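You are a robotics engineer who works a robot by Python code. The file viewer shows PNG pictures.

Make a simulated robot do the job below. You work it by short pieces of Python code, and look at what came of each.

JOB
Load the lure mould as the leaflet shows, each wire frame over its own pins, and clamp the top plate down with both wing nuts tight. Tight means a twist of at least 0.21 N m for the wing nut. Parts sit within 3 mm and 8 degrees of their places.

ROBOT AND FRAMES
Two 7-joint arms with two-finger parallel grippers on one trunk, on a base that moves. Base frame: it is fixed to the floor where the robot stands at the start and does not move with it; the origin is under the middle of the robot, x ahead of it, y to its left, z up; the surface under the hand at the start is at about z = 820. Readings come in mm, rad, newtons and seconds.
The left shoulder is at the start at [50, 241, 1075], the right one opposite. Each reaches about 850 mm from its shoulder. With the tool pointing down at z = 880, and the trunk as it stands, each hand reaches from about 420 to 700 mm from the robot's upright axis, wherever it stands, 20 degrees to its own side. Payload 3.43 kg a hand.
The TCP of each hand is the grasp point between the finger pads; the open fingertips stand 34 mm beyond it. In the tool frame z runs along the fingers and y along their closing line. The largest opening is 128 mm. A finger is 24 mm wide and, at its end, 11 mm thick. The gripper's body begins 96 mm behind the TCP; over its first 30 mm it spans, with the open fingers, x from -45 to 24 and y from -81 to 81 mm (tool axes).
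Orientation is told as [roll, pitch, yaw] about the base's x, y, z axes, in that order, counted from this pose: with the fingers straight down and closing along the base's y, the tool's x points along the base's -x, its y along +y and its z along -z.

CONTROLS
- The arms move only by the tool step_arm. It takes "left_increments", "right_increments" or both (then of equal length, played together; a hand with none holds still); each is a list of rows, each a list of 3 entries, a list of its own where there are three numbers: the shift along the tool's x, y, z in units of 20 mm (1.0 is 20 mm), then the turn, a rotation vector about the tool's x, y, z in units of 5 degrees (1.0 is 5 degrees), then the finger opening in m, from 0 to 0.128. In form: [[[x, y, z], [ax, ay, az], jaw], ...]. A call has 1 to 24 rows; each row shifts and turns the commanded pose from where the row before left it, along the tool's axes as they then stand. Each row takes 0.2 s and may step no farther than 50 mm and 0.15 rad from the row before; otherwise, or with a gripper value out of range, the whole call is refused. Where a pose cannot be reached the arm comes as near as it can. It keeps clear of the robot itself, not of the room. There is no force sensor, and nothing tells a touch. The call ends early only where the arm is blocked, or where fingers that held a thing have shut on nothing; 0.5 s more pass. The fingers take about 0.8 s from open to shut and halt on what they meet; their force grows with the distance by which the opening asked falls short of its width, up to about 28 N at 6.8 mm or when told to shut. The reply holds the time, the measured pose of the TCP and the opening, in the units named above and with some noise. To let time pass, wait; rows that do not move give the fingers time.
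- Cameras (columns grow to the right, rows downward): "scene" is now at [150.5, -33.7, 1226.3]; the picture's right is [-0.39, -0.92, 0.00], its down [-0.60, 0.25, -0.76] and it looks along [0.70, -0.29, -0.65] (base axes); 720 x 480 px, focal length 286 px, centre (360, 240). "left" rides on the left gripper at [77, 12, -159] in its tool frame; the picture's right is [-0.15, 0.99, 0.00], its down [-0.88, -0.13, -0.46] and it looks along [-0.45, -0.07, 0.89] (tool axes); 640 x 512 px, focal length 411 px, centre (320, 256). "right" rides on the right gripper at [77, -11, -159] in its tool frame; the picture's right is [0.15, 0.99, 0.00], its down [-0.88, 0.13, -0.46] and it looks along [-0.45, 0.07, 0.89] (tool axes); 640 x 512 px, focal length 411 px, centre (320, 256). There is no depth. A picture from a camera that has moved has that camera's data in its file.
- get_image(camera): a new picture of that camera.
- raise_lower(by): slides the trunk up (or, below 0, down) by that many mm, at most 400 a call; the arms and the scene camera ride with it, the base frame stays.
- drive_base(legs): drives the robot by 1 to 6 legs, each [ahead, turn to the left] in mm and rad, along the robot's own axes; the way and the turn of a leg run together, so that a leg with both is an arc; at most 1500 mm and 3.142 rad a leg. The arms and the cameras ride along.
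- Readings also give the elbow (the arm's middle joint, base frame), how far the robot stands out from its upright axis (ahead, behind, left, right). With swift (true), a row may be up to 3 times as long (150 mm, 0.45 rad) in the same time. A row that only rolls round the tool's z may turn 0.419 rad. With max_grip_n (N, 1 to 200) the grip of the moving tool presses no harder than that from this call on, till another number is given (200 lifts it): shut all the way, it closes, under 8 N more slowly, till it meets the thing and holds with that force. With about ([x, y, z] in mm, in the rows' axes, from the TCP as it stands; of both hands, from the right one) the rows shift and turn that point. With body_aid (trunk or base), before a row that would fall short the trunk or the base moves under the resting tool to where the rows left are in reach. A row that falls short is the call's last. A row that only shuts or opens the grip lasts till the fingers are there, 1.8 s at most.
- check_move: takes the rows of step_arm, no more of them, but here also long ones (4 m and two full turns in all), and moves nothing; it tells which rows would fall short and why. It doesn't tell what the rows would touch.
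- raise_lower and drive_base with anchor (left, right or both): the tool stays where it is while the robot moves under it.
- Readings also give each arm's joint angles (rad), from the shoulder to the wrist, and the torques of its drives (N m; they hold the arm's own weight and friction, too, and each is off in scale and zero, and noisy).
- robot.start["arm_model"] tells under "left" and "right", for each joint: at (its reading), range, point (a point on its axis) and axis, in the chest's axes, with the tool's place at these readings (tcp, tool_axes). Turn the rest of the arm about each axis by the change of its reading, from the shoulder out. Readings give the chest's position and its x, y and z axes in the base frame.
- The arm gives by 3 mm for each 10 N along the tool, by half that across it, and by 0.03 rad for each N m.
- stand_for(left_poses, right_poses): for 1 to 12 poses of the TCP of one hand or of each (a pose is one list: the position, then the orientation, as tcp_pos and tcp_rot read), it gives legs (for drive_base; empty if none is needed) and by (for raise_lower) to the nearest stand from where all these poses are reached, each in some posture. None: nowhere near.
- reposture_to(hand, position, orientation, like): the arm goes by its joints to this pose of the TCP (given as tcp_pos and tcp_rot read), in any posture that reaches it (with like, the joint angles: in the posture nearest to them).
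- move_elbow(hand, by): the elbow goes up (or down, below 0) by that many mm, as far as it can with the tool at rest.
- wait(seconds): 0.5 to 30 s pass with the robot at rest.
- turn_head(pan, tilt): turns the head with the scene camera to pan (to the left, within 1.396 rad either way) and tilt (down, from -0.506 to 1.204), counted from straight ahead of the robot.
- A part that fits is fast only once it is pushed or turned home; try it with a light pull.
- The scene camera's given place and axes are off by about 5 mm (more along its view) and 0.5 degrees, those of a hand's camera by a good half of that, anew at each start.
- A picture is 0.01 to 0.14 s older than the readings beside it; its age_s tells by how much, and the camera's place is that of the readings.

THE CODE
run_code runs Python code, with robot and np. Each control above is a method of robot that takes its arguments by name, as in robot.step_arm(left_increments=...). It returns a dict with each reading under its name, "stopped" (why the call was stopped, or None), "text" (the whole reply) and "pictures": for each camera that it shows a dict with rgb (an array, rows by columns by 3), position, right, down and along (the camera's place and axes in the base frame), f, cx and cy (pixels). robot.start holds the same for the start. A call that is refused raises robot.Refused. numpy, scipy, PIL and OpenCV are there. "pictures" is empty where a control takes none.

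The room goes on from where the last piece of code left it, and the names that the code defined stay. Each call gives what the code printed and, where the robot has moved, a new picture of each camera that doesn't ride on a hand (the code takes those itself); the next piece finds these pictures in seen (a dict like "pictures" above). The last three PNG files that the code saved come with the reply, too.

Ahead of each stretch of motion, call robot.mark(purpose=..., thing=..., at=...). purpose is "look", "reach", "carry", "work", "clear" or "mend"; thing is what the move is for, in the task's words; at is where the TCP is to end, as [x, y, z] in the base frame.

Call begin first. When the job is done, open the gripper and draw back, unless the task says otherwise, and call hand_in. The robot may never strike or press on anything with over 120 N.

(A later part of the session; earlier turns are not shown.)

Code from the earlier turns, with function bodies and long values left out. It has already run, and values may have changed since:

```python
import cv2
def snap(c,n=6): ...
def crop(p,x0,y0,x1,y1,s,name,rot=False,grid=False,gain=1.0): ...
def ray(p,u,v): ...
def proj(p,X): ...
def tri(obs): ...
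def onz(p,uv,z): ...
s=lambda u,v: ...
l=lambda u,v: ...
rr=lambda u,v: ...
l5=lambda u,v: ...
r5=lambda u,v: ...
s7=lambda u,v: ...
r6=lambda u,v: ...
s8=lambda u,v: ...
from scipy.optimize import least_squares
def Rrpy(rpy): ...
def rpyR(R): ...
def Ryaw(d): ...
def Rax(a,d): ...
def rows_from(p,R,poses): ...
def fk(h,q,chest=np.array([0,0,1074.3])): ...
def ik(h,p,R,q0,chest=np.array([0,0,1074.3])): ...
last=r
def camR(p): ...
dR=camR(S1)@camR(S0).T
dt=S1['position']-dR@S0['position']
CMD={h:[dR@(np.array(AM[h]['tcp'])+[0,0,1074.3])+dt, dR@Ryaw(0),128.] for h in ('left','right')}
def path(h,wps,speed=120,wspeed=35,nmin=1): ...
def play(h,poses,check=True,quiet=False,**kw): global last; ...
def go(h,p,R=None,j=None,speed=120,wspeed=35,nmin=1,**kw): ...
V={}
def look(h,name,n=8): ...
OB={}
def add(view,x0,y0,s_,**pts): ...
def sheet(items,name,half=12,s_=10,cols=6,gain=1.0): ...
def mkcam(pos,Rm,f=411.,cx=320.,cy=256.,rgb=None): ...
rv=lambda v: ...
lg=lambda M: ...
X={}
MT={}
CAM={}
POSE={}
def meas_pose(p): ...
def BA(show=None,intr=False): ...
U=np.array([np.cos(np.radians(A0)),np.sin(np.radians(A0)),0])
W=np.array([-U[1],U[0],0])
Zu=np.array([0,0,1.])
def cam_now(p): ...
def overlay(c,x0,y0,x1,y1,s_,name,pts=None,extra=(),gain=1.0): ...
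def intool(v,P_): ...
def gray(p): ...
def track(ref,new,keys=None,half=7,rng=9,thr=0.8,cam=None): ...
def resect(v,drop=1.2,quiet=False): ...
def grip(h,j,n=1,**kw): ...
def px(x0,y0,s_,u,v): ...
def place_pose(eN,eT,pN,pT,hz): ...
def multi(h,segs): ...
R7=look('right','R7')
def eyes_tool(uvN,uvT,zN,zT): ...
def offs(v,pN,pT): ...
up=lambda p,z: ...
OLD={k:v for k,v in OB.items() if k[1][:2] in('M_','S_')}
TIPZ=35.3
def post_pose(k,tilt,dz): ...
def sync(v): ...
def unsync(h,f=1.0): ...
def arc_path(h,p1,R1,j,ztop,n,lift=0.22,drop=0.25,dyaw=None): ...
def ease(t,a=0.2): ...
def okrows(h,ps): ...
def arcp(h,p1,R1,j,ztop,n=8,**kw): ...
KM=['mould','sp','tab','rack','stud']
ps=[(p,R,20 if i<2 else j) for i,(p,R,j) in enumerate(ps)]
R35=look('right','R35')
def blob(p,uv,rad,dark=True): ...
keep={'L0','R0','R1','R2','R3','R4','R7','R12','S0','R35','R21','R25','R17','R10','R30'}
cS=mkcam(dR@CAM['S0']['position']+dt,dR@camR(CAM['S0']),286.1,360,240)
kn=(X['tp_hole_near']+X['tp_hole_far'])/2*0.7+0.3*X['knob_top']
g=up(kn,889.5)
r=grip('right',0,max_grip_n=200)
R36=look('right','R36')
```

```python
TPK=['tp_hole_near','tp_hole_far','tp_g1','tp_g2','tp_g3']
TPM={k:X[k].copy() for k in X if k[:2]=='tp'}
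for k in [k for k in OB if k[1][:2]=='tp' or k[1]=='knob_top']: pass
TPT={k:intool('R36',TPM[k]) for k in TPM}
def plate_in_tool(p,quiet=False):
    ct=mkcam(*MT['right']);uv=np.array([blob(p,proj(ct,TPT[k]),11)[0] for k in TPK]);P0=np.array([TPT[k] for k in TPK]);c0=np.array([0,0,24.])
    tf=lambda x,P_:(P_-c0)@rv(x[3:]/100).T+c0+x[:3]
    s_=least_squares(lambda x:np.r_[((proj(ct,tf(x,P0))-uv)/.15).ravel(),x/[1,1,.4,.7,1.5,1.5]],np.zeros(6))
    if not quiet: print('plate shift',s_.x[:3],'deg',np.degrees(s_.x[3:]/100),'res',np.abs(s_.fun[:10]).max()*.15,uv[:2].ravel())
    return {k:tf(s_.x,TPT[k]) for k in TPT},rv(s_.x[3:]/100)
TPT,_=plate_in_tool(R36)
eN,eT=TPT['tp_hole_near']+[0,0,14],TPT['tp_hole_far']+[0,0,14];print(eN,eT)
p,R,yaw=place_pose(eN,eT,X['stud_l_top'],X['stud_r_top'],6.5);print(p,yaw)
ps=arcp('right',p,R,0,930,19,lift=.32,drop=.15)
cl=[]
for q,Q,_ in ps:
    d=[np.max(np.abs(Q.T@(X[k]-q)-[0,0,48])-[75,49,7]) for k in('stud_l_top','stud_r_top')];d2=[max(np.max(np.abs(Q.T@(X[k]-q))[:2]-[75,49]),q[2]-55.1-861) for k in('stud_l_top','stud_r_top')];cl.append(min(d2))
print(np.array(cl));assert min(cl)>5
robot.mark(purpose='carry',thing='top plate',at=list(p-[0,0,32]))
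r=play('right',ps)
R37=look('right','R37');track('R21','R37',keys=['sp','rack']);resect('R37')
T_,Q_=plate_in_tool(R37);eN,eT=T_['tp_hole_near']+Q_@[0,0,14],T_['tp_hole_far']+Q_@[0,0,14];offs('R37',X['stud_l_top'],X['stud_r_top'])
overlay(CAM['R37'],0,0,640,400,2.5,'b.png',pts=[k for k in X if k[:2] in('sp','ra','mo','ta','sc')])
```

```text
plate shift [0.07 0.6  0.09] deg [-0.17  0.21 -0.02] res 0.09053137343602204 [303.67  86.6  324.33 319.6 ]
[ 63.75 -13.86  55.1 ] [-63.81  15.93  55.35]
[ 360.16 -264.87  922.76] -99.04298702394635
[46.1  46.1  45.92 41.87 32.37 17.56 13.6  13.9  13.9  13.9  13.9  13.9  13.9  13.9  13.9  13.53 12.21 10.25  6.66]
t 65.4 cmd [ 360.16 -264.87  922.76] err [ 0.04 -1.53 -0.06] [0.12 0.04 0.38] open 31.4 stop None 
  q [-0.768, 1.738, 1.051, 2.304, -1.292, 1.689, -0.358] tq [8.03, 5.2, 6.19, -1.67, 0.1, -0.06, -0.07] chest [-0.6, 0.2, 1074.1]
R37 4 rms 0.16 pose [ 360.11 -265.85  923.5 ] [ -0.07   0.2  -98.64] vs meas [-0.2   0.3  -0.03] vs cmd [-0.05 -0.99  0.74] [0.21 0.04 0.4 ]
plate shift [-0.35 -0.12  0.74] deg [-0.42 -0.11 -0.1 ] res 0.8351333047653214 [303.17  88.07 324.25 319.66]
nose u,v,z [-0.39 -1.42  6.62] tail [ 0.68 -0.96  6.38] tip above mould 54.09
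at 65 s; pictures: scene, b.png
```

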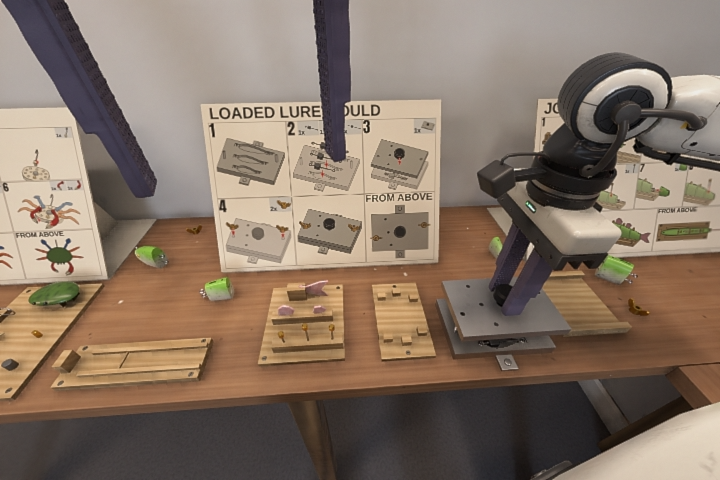

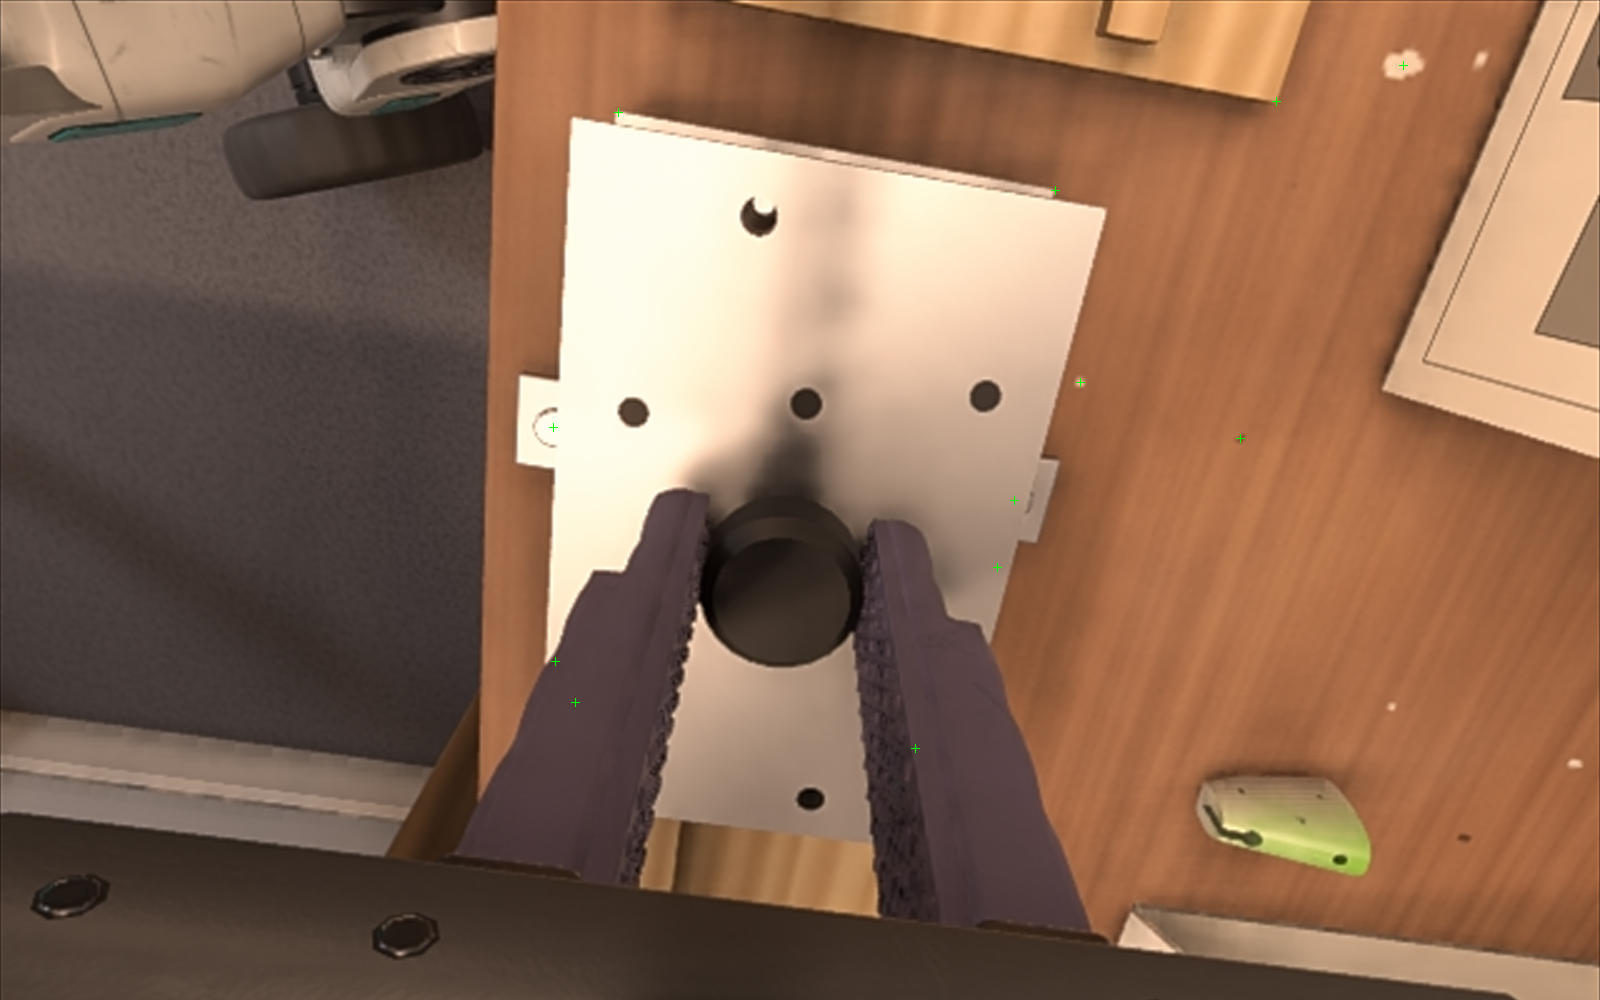

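```python
ZT=819.55
for k,uv in dict(sp8=(1332,821),sp9=(1540,880),sp10=(1418,958),sp11=(1406,106)).items():
    OB[('R7',k)]=blob(R7,np.array(uv)/2.5,7)[0];X[k]=onz(CAM['R7'],OB[('R7',k)],ZT)
for v in('R21','R30','R37','R2'): print(v,list(track('R7',v,keys=['sp8','sp9','sp10','sp11'],cam=CAM[v],rng=4)))
add('R37',0,0,2.5,mould_nl=(617,111),mould_fl=(1055.5,190))
BA(show=['stud','tp_hole'])
TPK=['tp_hole_far','tp_g1','tp_g2','tp_g3']
T_,Q_=plate_in_tool(R37);eN,eT=TPT['tp_hole_near']+[0,0,14],TPT['tp_hole_far']+[0,0,14];offs('R37',X['stud_l_top'],X['stud_r_top'])
circ=lambda c,r_:[c+r_*np.array([np.cos(a),np.sin(a),0]) for a in np.arange(8)*np.pi/4]
overlay(CAM['R37'],235,30,335,110,12,'b.png',pts=['mould_nl'],extra=circ(X['stud_l_top'],2.3))
```

```text
R21 ['sp8', 'sp10']
R30 []
R37 ['sp8', 'sp9', 'sp10', 'sp11']
R2 ['sp8', 'sp11']
cost 235.09982886122387 519 mount [ 4.14  2.82 -3.23  0.57  0.47 -1.21  0.95  1.95  0.29 -0.57 -0.24  0.9   0.29  0.78 -0.06  0.01] 
 sd [0.21 0.18 0.43 0.14 0.15 0.17 0.44 0.44 0.5  0.36 0.38 0.24 0.07 0.11 0.29 0.1 ]
L0 d [-0.05 -0.06  0.23 -0.07 -0.01  0.1 ] rms 0.21 stud_r_top [-0.57  0.68]
R0 d [ 0.24  0.03 -0.02 -0.04 -0.06  0.1 ] rms 0.21 stud_r_top [0.07 0.78]
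R1 d [-0.53 -0.01  0.05 -0.17  0.26 -0.06] rms 0.18 nutR_top [-0.58 -0.38]
R10 d [-0.02 -0.43  0.04  0.12 -0.16  0.08] rms 0.16 mould_fr [-0.37 -0.09] vs cmd [-0.15  0.07  0.69] [-0.07  0.06  0.  ]
R12 d [-0.38 -0.07  0.17 -0.13  0.1  -0.07] rms 0.19 mould_fl [-0.26 -0.31] vs cmd [ 0.37 -0.66 -1.94] [-0.03 -0.05  0.13]
R17 d [-0.09 -0.43 -0.1  -0.07  0.02 -0.18] rms 0.09 mould_fl [-0.15  0.03] vs cmd [-0.3  -0.52 -1.14] [-0.05 -0.05  0.26]
R2 d [ 0.2   0.3  -1.12 -0.05  0.08  0.12] rms 0.16 mould_nl [-0.6   0.23] vs cmd [-0.63 -0.58 -1.35] [-0.02  0.14  0.25]
R21 d [-0.24 -0.29  0.44 -0.15  0.18 -0.02] rms 0.13 mould_nl [-0.32 -0.34] vs cmd [ 0.52 -0.14 -0.08] [0.23 0.22 0.05]
R25 d [ 0.7   0.24 -0.05  0.01  0.03 -0.14] rms 0.12 rack_fr [ 0.01 -0.21] vs cmd [ 1.01  0.19 -0.64] [-0.21 -0.05  0.28]
R3 d [ 0.22  0.38  0.39  0.03 -0.24 -0.1 ] rms 0.19 mould_nl [-0.45  0.33] vs cmd [-0.31  0.1   0.07] [ 0.04 -0.26  0.07]
R30 d [ 0.    0.41 -0.   -0.01  0.05 -0.04] rms 0.16 mould_nl [-0.26 -0.35] vs cmd [ 1.93 -0.18 -0.7 ] [ 0.04  0.03 -0.22]
R35 d [ 0.23 -0.42  0.32 -0.12  0.02  0.19] rms 0.11 tp_hole_far [0.08 0.28] vs cmd [ 0.8  -1.33  0.68] [0.21 0.21 0.  ]
R36 d [-0.14  0.35 -0.27  0.11 -0.01 -0.05] rms 0.11 sp1 [ 0.06 -0.2 ] vs cmd [-0.43 -0.22 -0.12] [-0.    0.08 -0.01]
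R37 d [-0.1   0.18 -0.19  0.1   0.01  0.01] rms 0.11 mould_fl [-0.28 -0.11] vs cmd [ 0.05 -1.11  0.58] [0.21 0.04 0.42]
R4 d [-0.32 -0.03 -0.18  0.23 -0.07 -0.09] rms 0.18 pinL_l [-0.5   0.16] vs cmd [ 1.47 -0.    1.17] [0.2  0.19 0.22]
R7 d [ 0.33 -0.17 -0.01 -0.03 -0.02  0.12] rms 0.10 mould_nl [-0.07 -0.28] vs cmd [-0.5   0.37  2.65] [-0.    0.07 -0.06]
S0 d [-0.14  0.9  -0.53  0.33 -0.59 -1.23] rms 0.20 tp_nl [-0.58  0.05]
stud_l_base [ 356.49 -199.84  837.94] [0.28 0.28 0.76]
stud_l_top [ 356.5  -199.68  861.12] [0.14 0.14 0.48]
stud_r_base [ 365.88 -330.38  836.6 ] [0.31 0.32 0.77]
stud_r_top [ 365.94 -330.53  861.1 ] [0.18 0.18 0.48]
tp_hole_near [ 304.28 -431.93  848.08] [0.23 0.24 0.53]
tp_hole_far [ 434.98 -422.54  848.06] [0.28 0.23 0.53]
plate shift [-0.02 -0.05  0.06] deg [-0.09 -0.06  0.03] res 0.06741393344958624 [324.24 319.67 394.13 158.58]
nose u,v,z [-0.32 -1.05  7.37] tail [ 0.52 -0.64  6.64] tip above mould 53.92
at 65 s; pictures: b.png
```

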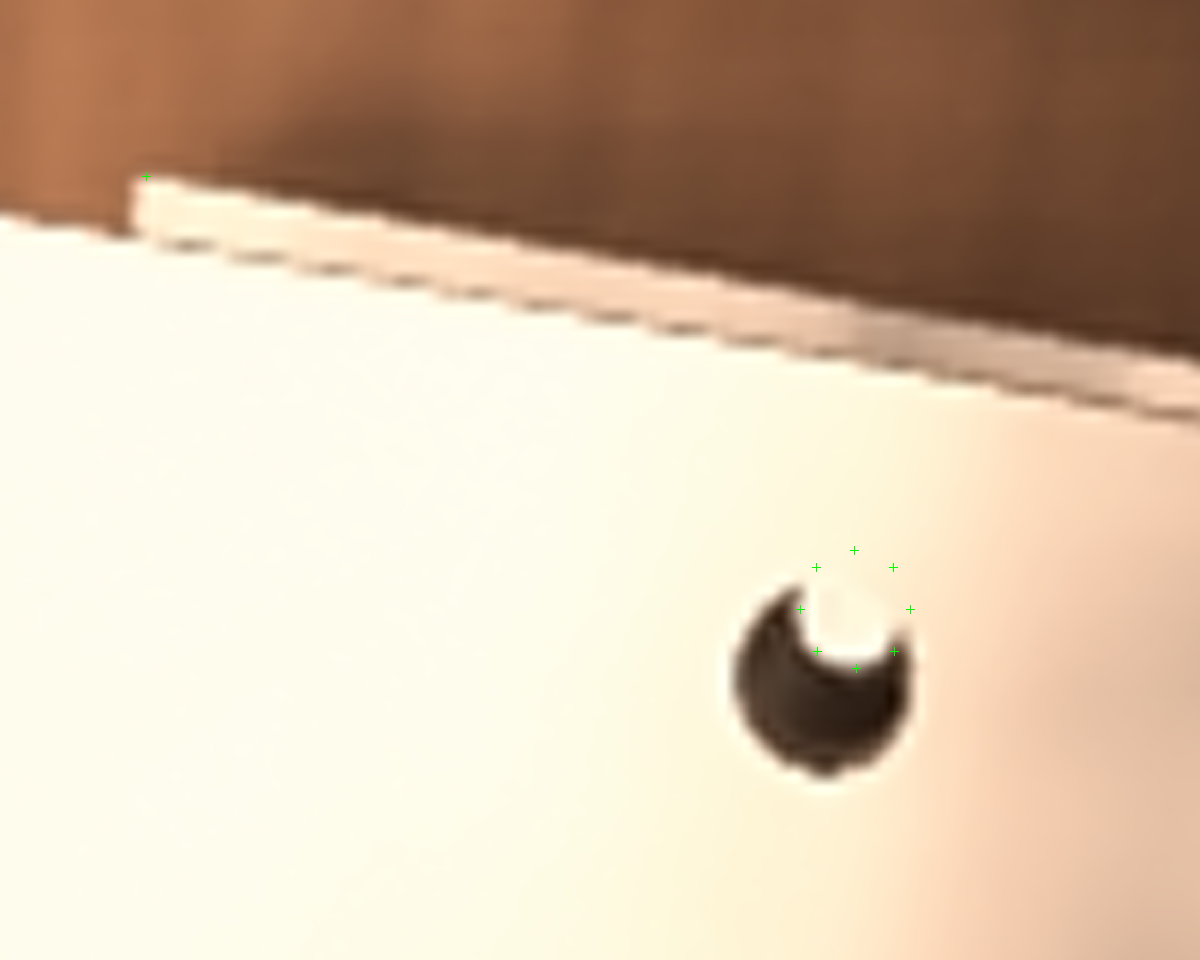

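```python
def corr_plate(v,hz,k=0.7):
    a,b=offs(v,X['stud_l_top'],X['stud_r_top']);m=(a+b)/2
    d=X['stud_l_top']-X['stud_r_top'];w=np.cross(d,a-b)/(d@d)
    c=CMD['right'];Rn=rv(-k*w)@c[1];mid=(eN+eT)/2
    return c[0]+c[1]@mid-Rn@mid-m*[k,k,1]+hz*Zu,Rn
p,R=corr_plate('R37',1.6)
r=go('right',p,R,nmin=3)
KP=['sp','rack','mould_nl','mould_fl']
R38=look('right','R38');track('R37','R38',keys=KP[:2]);resect('R38');a,b=offs('R38',X['stud_l_top'],X['stud_r_top']);plate_in_tool(R38)
overlay(CAM['R38'],235,30,335,110,12,'b.png',pts=['mould_nl'],extra=circ(X['stud_l_top'],2.3))
```

```text
nose u,v,z [-0.32 -1.05  7.37] tail [ 0.52 -0.64  6.64] tip above mould 53.92
t 66.3 cmd [ 360.17 -264.06  917.35] err [-0.57 -0.44 -0.65] [-0.04  0.17  0.14] open 31.4 stop None 
  q [-0.778, 1.745, 1.037, 2.314, -1.309, 1.674, -0.34] tq [8.2, 6.16, 5.79, -1.54, -0.01, -0.1, -0.01] chest [-0.6, 0.3, 1074.1]
R38 7 rms 0.13 pose [ 359.61 -264.84  916.62] [ -0.13  -0.29 -99.15] vs meas [-0.55 -0.2  -0.15] vs cmd [-0.56 -0.79 -0.73] [-0.04  0.19  0.17]
nose u,v,z [-0.57 -0.36  0.12] tail [-0.89 -0.24  0.45] tip above mould 47.20
plate shift [-0.02 -0.04  0.07] deg [-0.1  -0.06  0.02] res 0.0772972230864184 [324.26 319.66 394.16 158.56]
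at 66 s; pictures: scene, b.png
```

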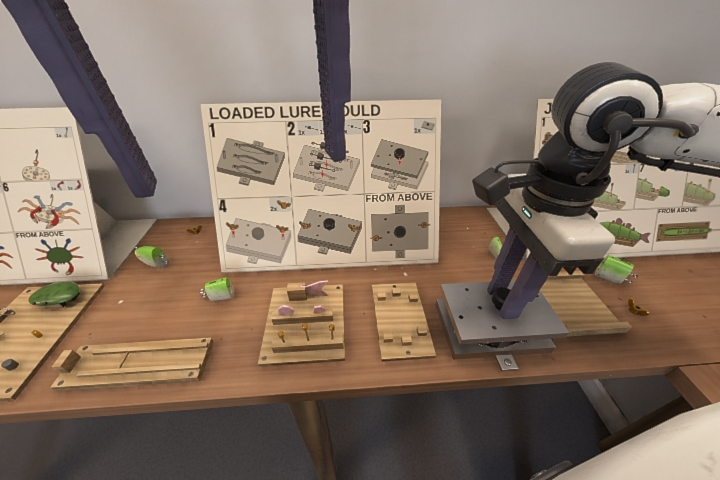

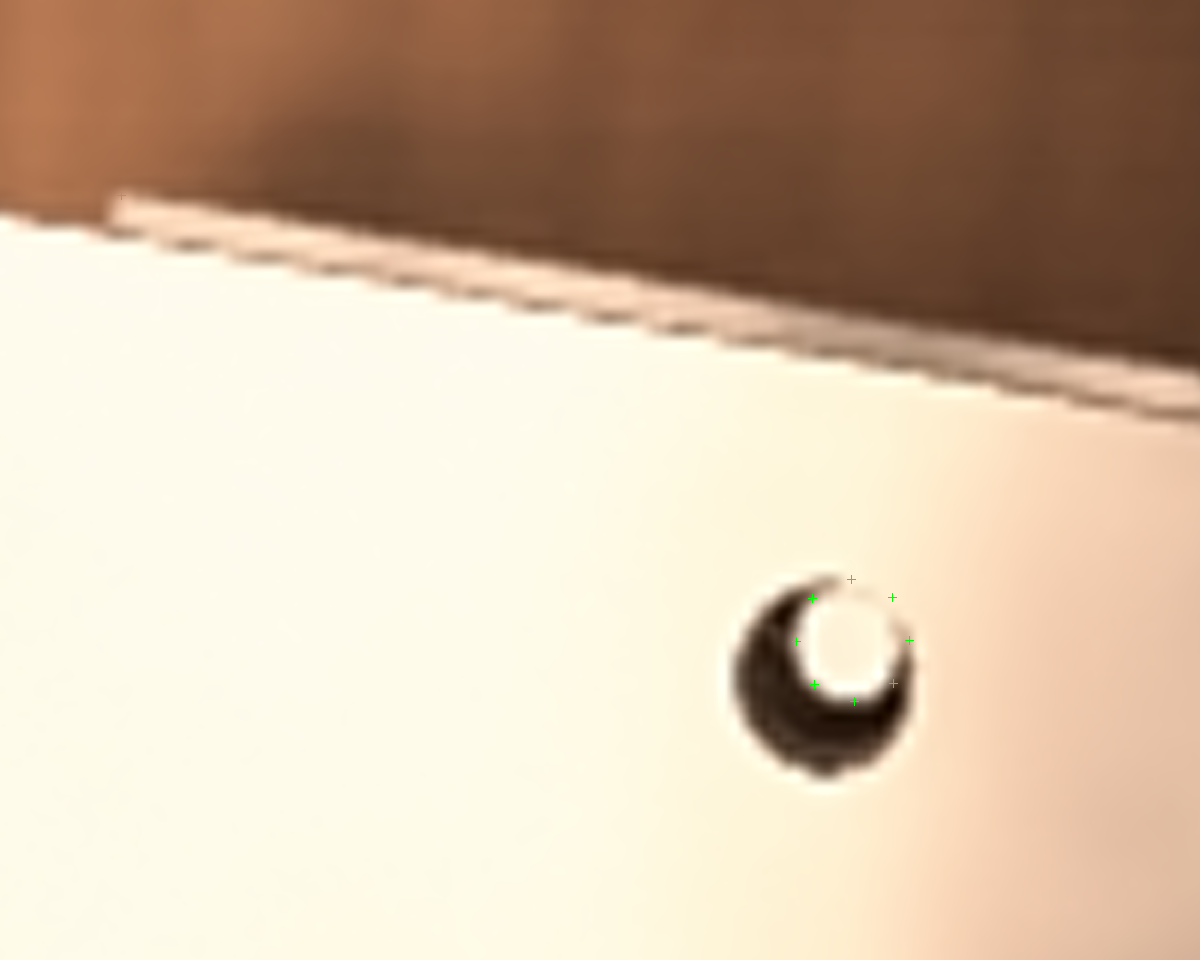

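```python
p,R=corr_plate('R38',-3.5,k=0.75);c=CMD['right']
r=play('right',multi('right',[(up(p,c[0][2]),R,0,1),(p,R,0,3)]))
R39=look('right','R39');track('R37','R39',keys=KP[:2]);resect('R39');a,b=offs('R39',X['stud_l_top'],X['stud_r_top']);plate_in_tool(R39)
overlay(CAM['R39'],235,30,335,110,12,'b.png',pts=['mould_nl'],extra=circ(X['stud_l_top'],2.3))
```

```text
nose u,v,z [-0.57 -0.36  0.12] tail [-0.89 -0.24  0.45] tip above mould 47.20
t 67.6 cmd [ 360.75 -264.03  913.57] err [ 0.35  0.23 -1.17] [-0.14  0.22  0.05] open 31.4 stop None 
  q [-0.785, 1.745, 1.028, 2.314, -1.319, 1.663, -0.342] tq [8.26, 4.92, 5.68, -1.75, -0.07, -0.13, -0.05] chest [-0.6, 0.3, 1074.1]
R39 7 rms 0.15 pose [ 360.69 -264.64  912.97] [ -0.16  -0.27 -99.13] vs meas [-0.28 -0.2   0.68] vs cmd [-0.06 -0.61 -0.59] [-0.13  0.21  0.1 ]
nose u,v,z [ 0.42  0.02 -3.5 ] tail [ 0.14  0.16 -3.22] tip above mould 43.56
plate shift [-0.   -0.02  0.03] deg [-0.04 -0.05  0.03] res 0.044511471427654214 [324.25 319.65 394.18 158.55]
at 68 s; pictures: scene, b.png
```

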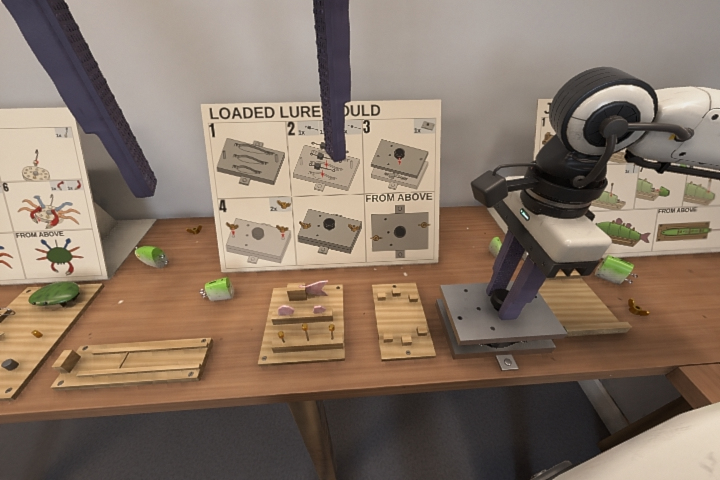

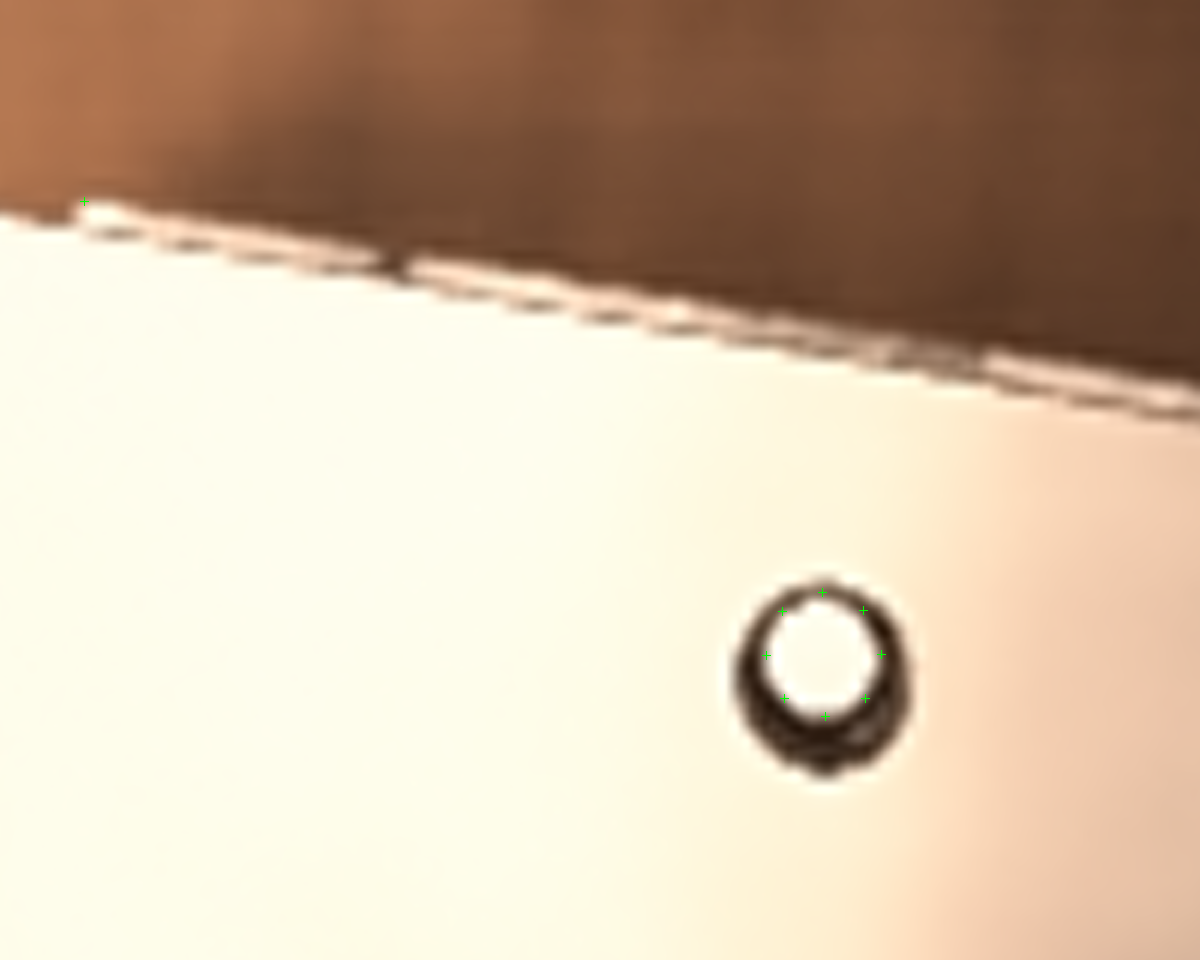

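```python
c=CMD['right']
r=play('right',multi('right',[(c[0]-0.25*U-18*Zu,c[1],0,6),(c[0]-0.25*U-24.5*Zu,c[1],0,4)]))
R40=look('right','R40');track('R37','R40',keys=KP[:2]);resect('R40');a,b=offs('R40',X['stud_l_top'],X['stud_r_top']);T_,Q_=plate_in_tool(R40)
print({k:POSE['R40'][0]+POSE['R40'][1]@T_[k] for k in T_})
overlay(CAM['R40'],0,0,640,400,2,'a.png',pts=['stud_l_top','stud_r_top']);crop(snap('scene'),420,260,580,380,8,'b.png')
```

```text
t 69.9 cmd [ 360.5  -263.99  889.07] err [ 1.5  -0.11  0.93] [ 0.1  -0.05  0.05] open 31.4 stop None 
  q [-0.822, 1.73, 0.979, 2.334, -1.389, 1.606, -0.346] tq [8.49, 5.03, 5.54, -0.53, -0.09, -0.18, 0.07] chest [-0.8, 0.3, 1074.1]
R40 7 rms 0.15 pose [ 360.89 -264.65  889.56] [ -0.    -0.02 -99.06] vs meas [-1.24 -0.06 -0.34] vs cmd [ 0.38 -0.67  0.49] [0.09 0.02 0.16]
nose u,v,z [  0.7    0.26 -26.68] tail [  0.56   0.43 -26.87] tip above mould 20.14
plate shift [ 0.58 -0.1  -0.79] deg [-0.25 -2.07  0.11] res 0.1505486570440553 [324.09 322.85 394.23 158.53]
{'tp_hole_near': array([ 357.33, -199.61,  846.88]), 'tp_hole_far': array([ 366.41, -330.2 ,  851.41]), 'tp_g1': array([ 401.29, -232.99,  848.11]), 'tp_g2': array([ 365.8 , -234.32,  848.1 ]), 'tp_g3': array([ 331.21, -235.8 ,  848.1 ]), 'tp_nl': array([ 421.2 , -198.72,  846.96]), 'tp_nr': array([ 324.64, -183.19,  846.25]), 'tp_fl': array([ 397.38, -345.94,  852.03]), 'tp_fr': array([ 300.79, -330.55,  851.35])}
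at 70 s; pictures: scene, a.png, b.png
```

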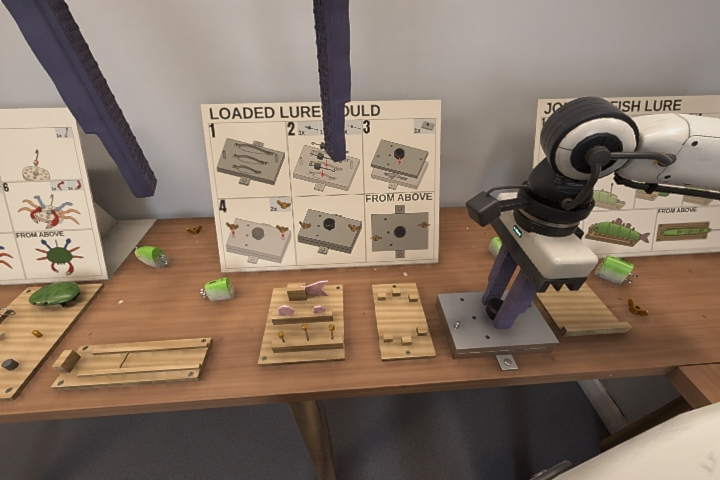

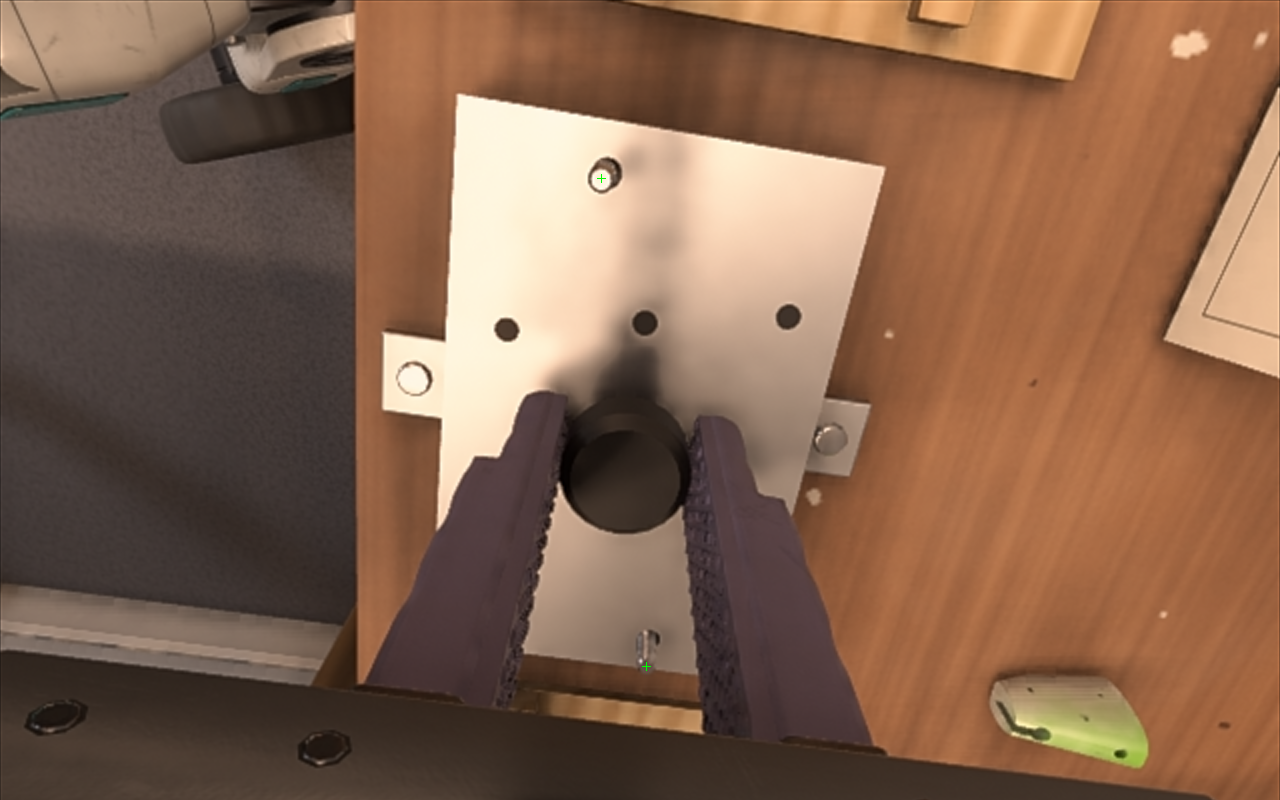

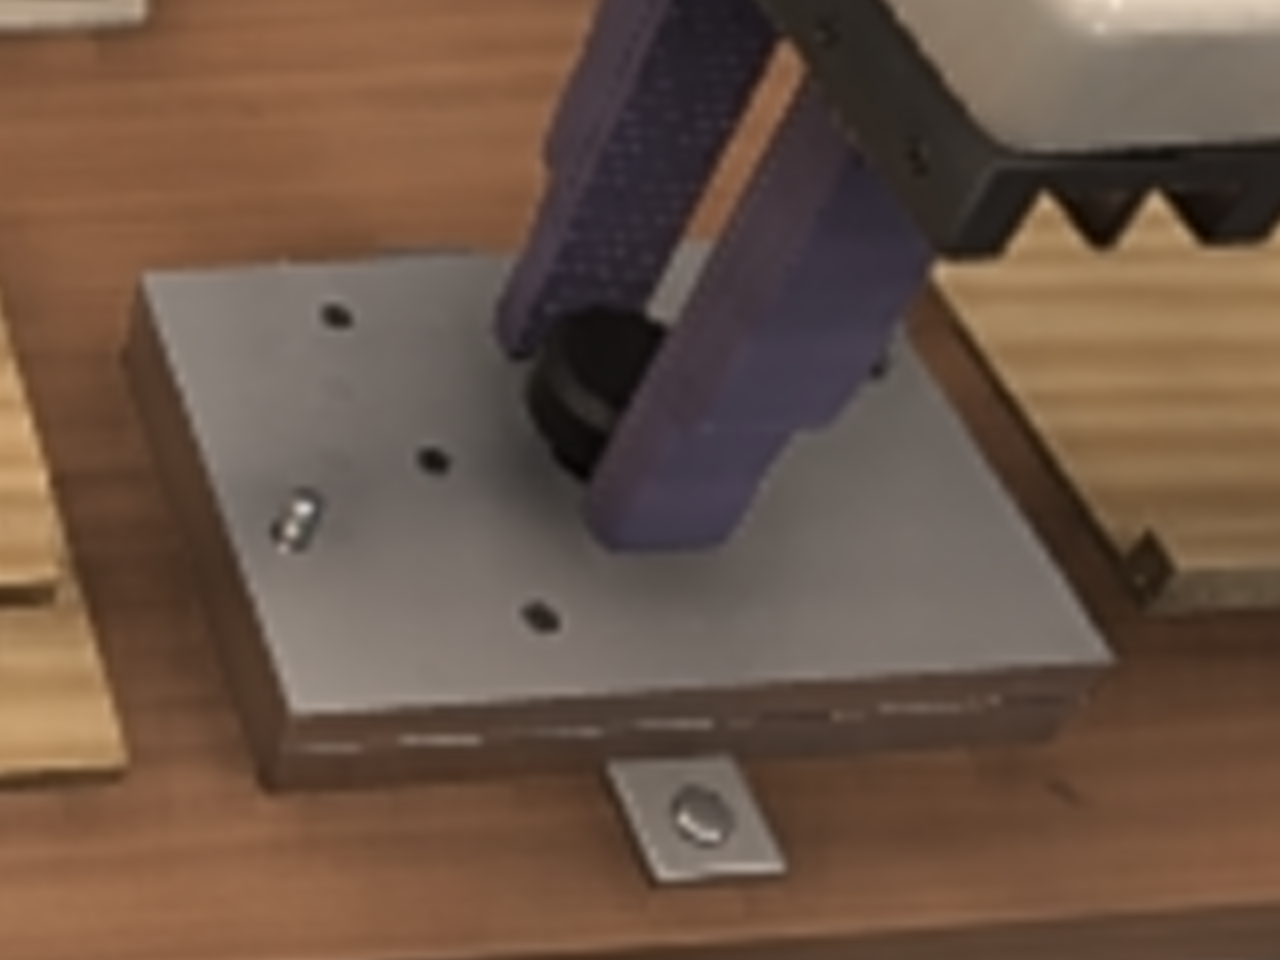

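```python
c=CMD['right']
robot.mark(purpose='work',thing='top plate',at=list(c[0]-1*Zu))
r=play('right',multi('right',[(c[0]-0.3*U-0.2*W-3*Zu,c[1],0,2)]))
TPK=['tp_g1','tp_g2','tp_g3']
R41=look('right','R41');track('R37','R41',keys=KP[:2]);resect('R41');a,b=offs('R41',X['stud_l_top'],X['stud_r_top']);T_,Q_=plate_in_tool(R41)
print({k:POSE['R41'][0]+POSE['R41'][1]@T_[k] for k in T_})
crop(snap('scene'),420,260,580,380,8,'b.png')
```

```text
t 70.7 cmd [ 360.18 -264.14  886.07] err [1.72 0.14 3.93] [-0.12 -0.01  0.11] open 31.4 stop None 
  q [-0.82, 1.73, 0.979, 2.334, -1.389, 1.606, -0.344] tq [6.06, 3.57, 3.86, 0.04, 0.13, -0.12, -0.01] chest [-0.8, 0.5, 1074.2]
R41 7 rms 0.15 pose [ 360.89 -264.59  889.6 ] [  0.    -0.15 -99.1 ] vs meas [-0.65  0.12 -0.1 ] vs cmd [ 0.72 -0.45  3.53] [-0.04  0.03  0.13]
nose u,v,z [  0.73   0.2  -26.79] tail [  0.52   0.36 -26.68] tip above mould 20.18
plate shift [ 0.02 -0.02  0.01] deg [-0.1   0.07 -0.02] res 0.06687293154874396 [394.26 158.46 322.49 161.61]
{'tp_hole_near': array([ 357.26, -199.53,  848.37]), 'tp_hole_far': array([ 366.56, -330.19,  848.36]), 'tp_g1': array([ 401.28, -232.86,  848.57]), 'tp_g2': array([ 365.79, -234.24,  848.4 ]), 'tp_g3': array([ 331.21, -235.78,  848.24]), 'tp_nl': array([ 421.14, -198.54,  848.69]), 'tp_nr': array([ 324.55, -183.15,  848.22]), 'tp_fl': array([ 397.55, -345.88,  848.52]), 'tp_fr': array([ 300.94, -330.63,  848.08])}
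at 71 s; pictures: scene, b.png
```

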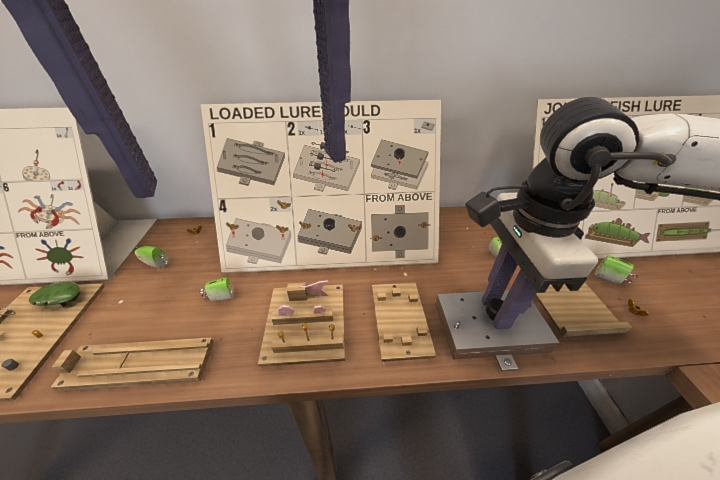

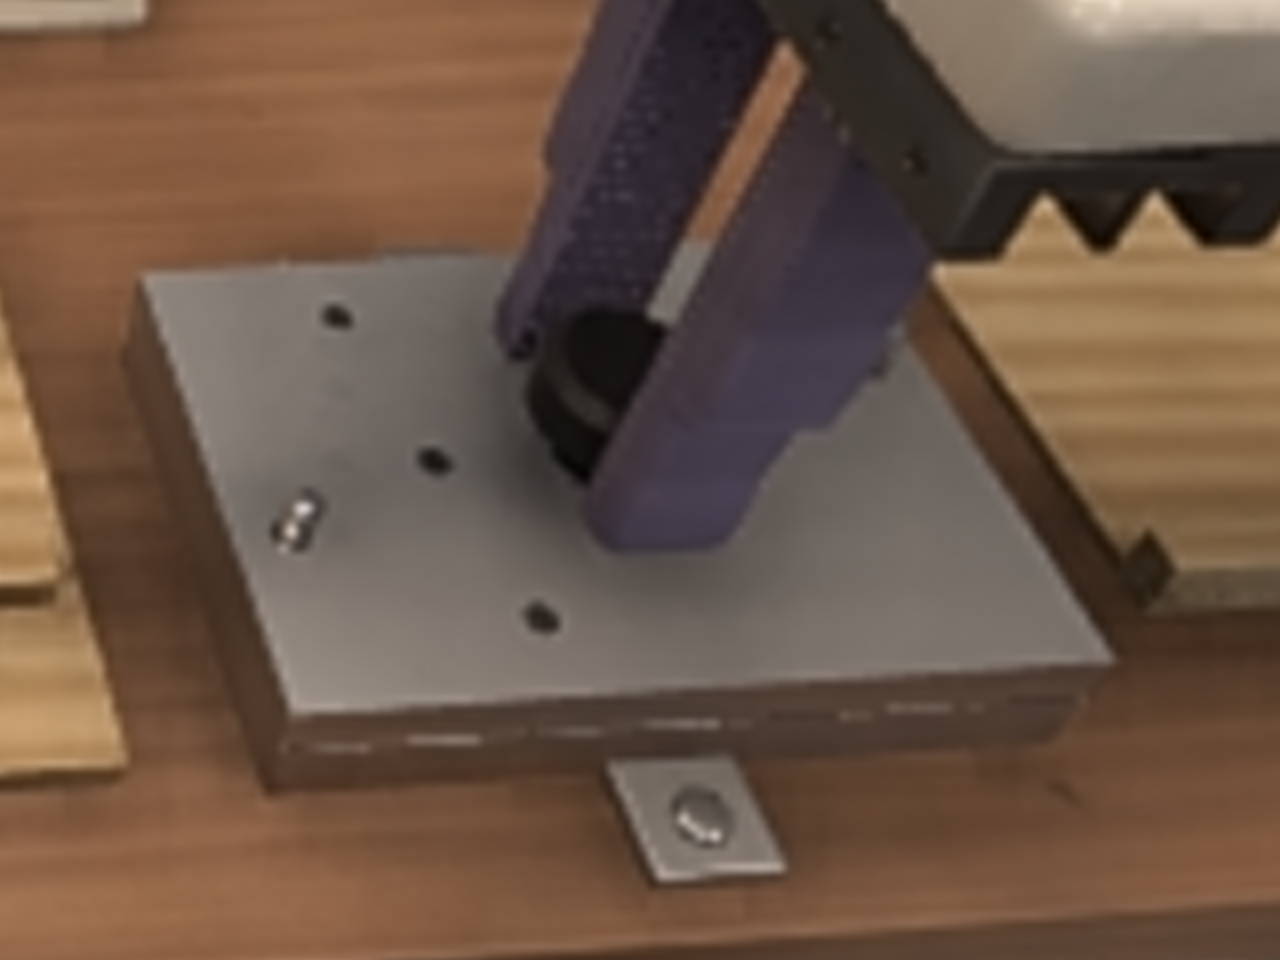

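```python
for k,a,b,c_,d in (('nutR_wn',(312,275),(1155,557),(322,288),(290,200)),('nutR_wf',(452,970),(1003,440),(352,423),(287,357)),('nutR_top',(433,605),(1060,515),(349,351),(295,276))):
    X[k],e=tri([(CAM['R35'],px(130,85,14,*a)),(cS,px(520,250,9,*b)),(CAM['R36'],px(0,0,2.5,*c_)),(CAM['R0'],px(150,80,6,*d))]);print(k,X[k],e)
d=X['nutR_wf']-X['nutR_wn'];yawN=np.degrees(np.arctan2(d[1],d[0]));print(yawN,np.linalg.norm(d),(X['nutR_wf']+X['nutR_wn'])/2)
zw=(X['nutR_wf'][2]+X['nutR_wn'][2])/2
for uv in ((268,222),(355,218),(280,330),(357,328),(407,930),(478,925),(425,1013),(497,1012)): q=onz(CAM['R35'],px(130,85,14,*uv),zw)-X['nutR_top'];print(Rax(Zu,-yawN)@q)
for y_ in (yawN,yawN-180):
    ps=arcp('right',up(X['nutR_top'],880),Ryaw(y_),20,918,14,lift=.3,drop=.25,dyaw=y_+99)
    print(y_,len(ps),robot.check_move(right_increments=rows_from(*CMD['right'][:2],ps))['text'])
overlay(CAM['R36'],110,95,180,190,14,'a.png',pts=['nutR_wn','nutR_wf','nutR_top'],extra=circ(up(X['nutR_top'],ZT),7.5)+circ(X['nutR_top'],6))
```

```text
nutR_wn [ 318.03 -519.51  836.77] [array([ 0.3, -0.1]), array([-0.1, -0.1]), array([ 0.2, -0.3]), array([-0.3,  0. ])]
nutR_wf [ 345.98 -519.88  834.68] [array([-0.2, -0.7]), array([0.1, 0.1]), array([ 0.3, -0.3]), array([-0.1,  0.6])]
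nutR_top [ 331.89 -519.59  830.47] [array([-0.2, -0.2]), array([-0.1, -0. ]), array([-0.2,  0.1]), array([0.2, 0. ])]
-0.7580503015410556 28.026069158089292 [ 332.   -519.69  835.73]
[-15.66  -2.09   5.25]
[-15.84   1.43   5.25]
[-11.54  -2.34   5.25]
[-11.65   0.79   5.25]
[12.56 -1.25  5.25]
[12.33  1.79  5.25]
[16.08 -1.07  5.25]
[16.01  2.01  5.25]
-0.7580503015410556 20 every row is in reach
-180.75805030154106 16 every row is in reach
at 71 s; pictures: scene, a.png
```

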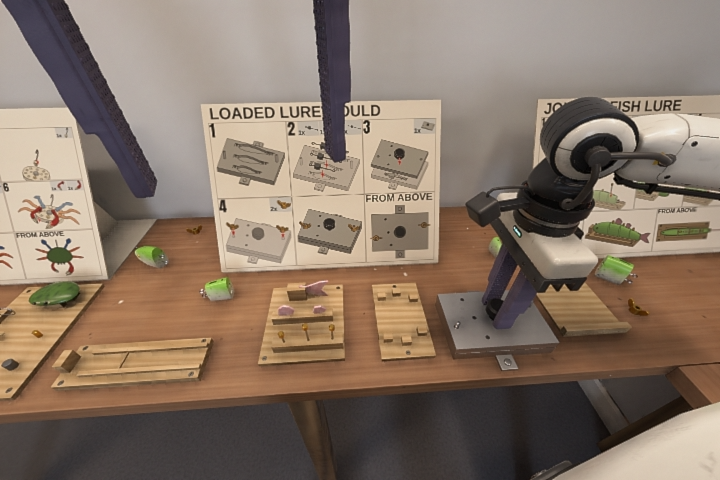

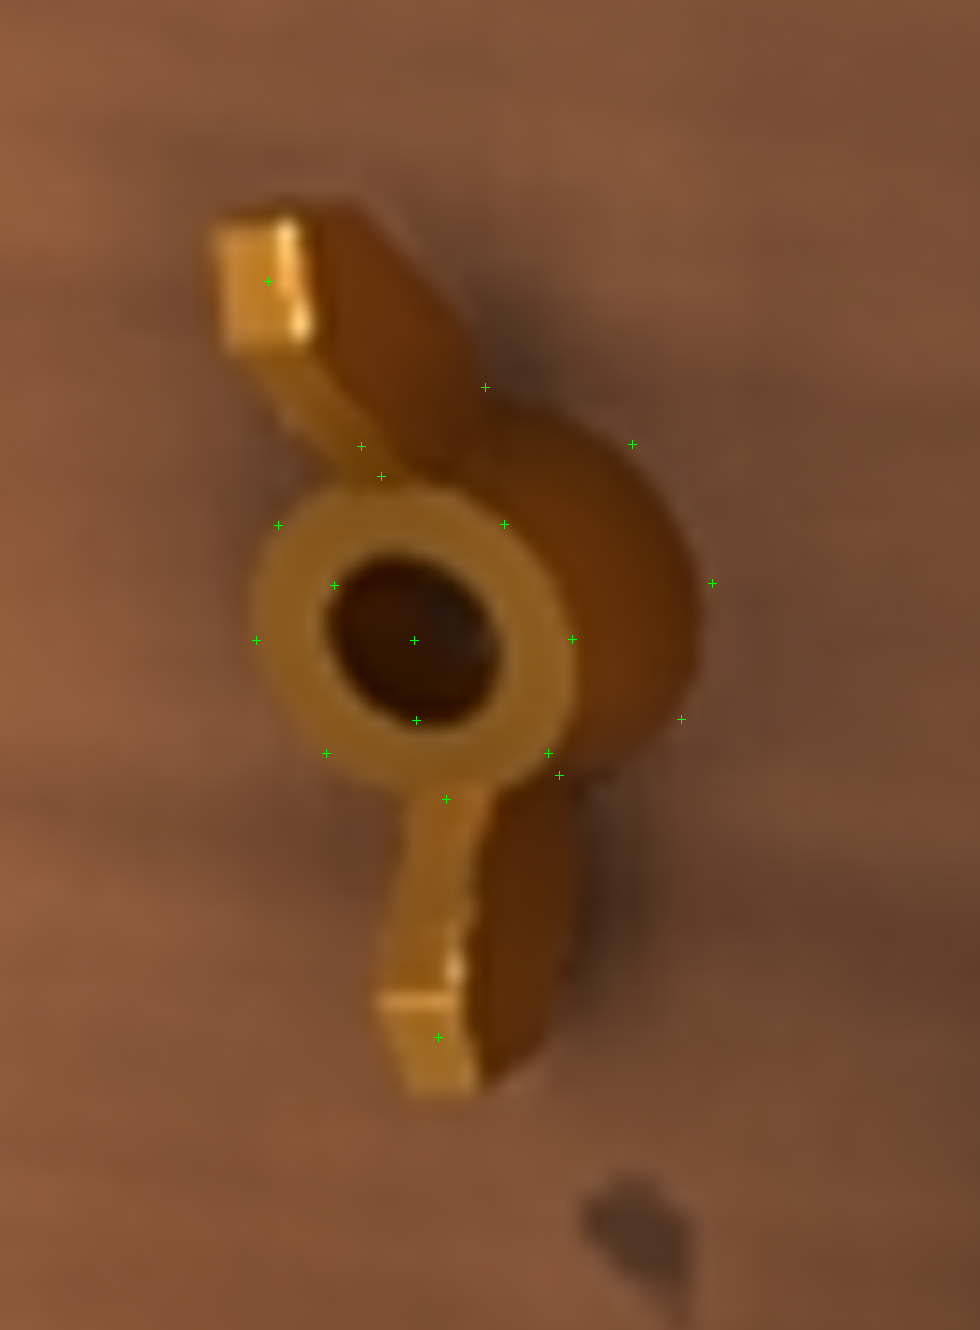

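```python
c=CMD['right'];yawN=0.8
robot.mark(purpose='clear',thing='top plate',at=list(up(c[0],912)))
r=play('right',multi('right',[(up(c[0],889.3),c[1],46,3),(up(c[0],897),c[1],46,1),(up(c[0],910),c[1],46,1)]),quiet=True)
g=up(X['nutR_top'],ZT+13+TIPZ)
robot.mark(purpose='reach',thing='first wing nut',at=list(g))
ps=arcp('right',g,Ryaw(yawN),18,918,14,lift=.08,drop=.3,dyaw=yawN+99)
ps=[(p,R,46 if i<5 else j) for i,(p,R,j) in enumerate(ps)]
r=play('right',ps)
R42=look('right','R42');c_=cam_now(R42)
overlay(c_,0,0,640,400,2,'a.png',pts=[k for k in X if k[:2] in('sp','ta','st')]);overlay(c_,250,160,390,300,8,'b.png',pts=['nutR_wn','nutR_wf','nutR_top','sp6','sp7'])
```

```text
Traceback (most recent call last):
  File "code54", line 9, in <module>
    r=play('right',ps)
  File "code9", line 41, in play
    if 'every row is in reach' not in t: raise RuntimeError(t)
                                         ^^^^^^^^^^^^^^^^^^^^^
RuntimeError: right hand would fall short: row 16, 18 (row 16: joint 1, 7 at its end (1 is at the shoulder); short by 8.0 mm and 0.0 rad; another posture of the arm reaches the last pose; with body_aid the robot looks for a place from which the rows are in reach)
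at 72 s; pictures: scene
```

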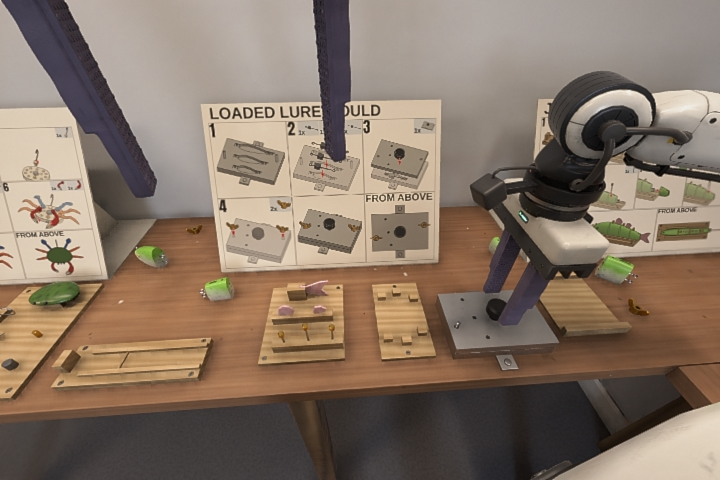

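```python
yawG=-5
ps=arcp('right',g,Ryaw(yawG),18,918,14,lift=.08,drop=.3,dyaw=yawG+99)
ps=[(p,R,46 if i<5 else j) for i,(p,R,j) in enumerate(ps)]
robot.mark(purpose='reach',thing='first wing nut',at=list(g))
r=play('right',ps)
R42=look('right','R42');c_=cam_now(R42)
overlay(c_,0,0,640,400,2,'a.png',pts=[k for k in X if k[:2] in('sp','ta','st')]);overlay(c_,250,160,390,300,8,'b.png',pts=['nutR_wn','nutR_wf','nutR_top','sp6','sp7'])
```

```text
t 75.9 cmd [ 331.89 -519.59  867.85] err [ 1.11 -0.81 -0.85] [-0.12 -0.1  -0.16] open 18.6 stop None 
  q [-0.983, 1.122, 1.309, 1.934, -1.709, 1.911, -2.951] tq [2.15, 6.09, 5.85, 0.94, -0.04, -0.06, 0.0] chest [0.1, 0.4, 1074.3]
at 76 s; pictures: scene, a.png, b.png
```

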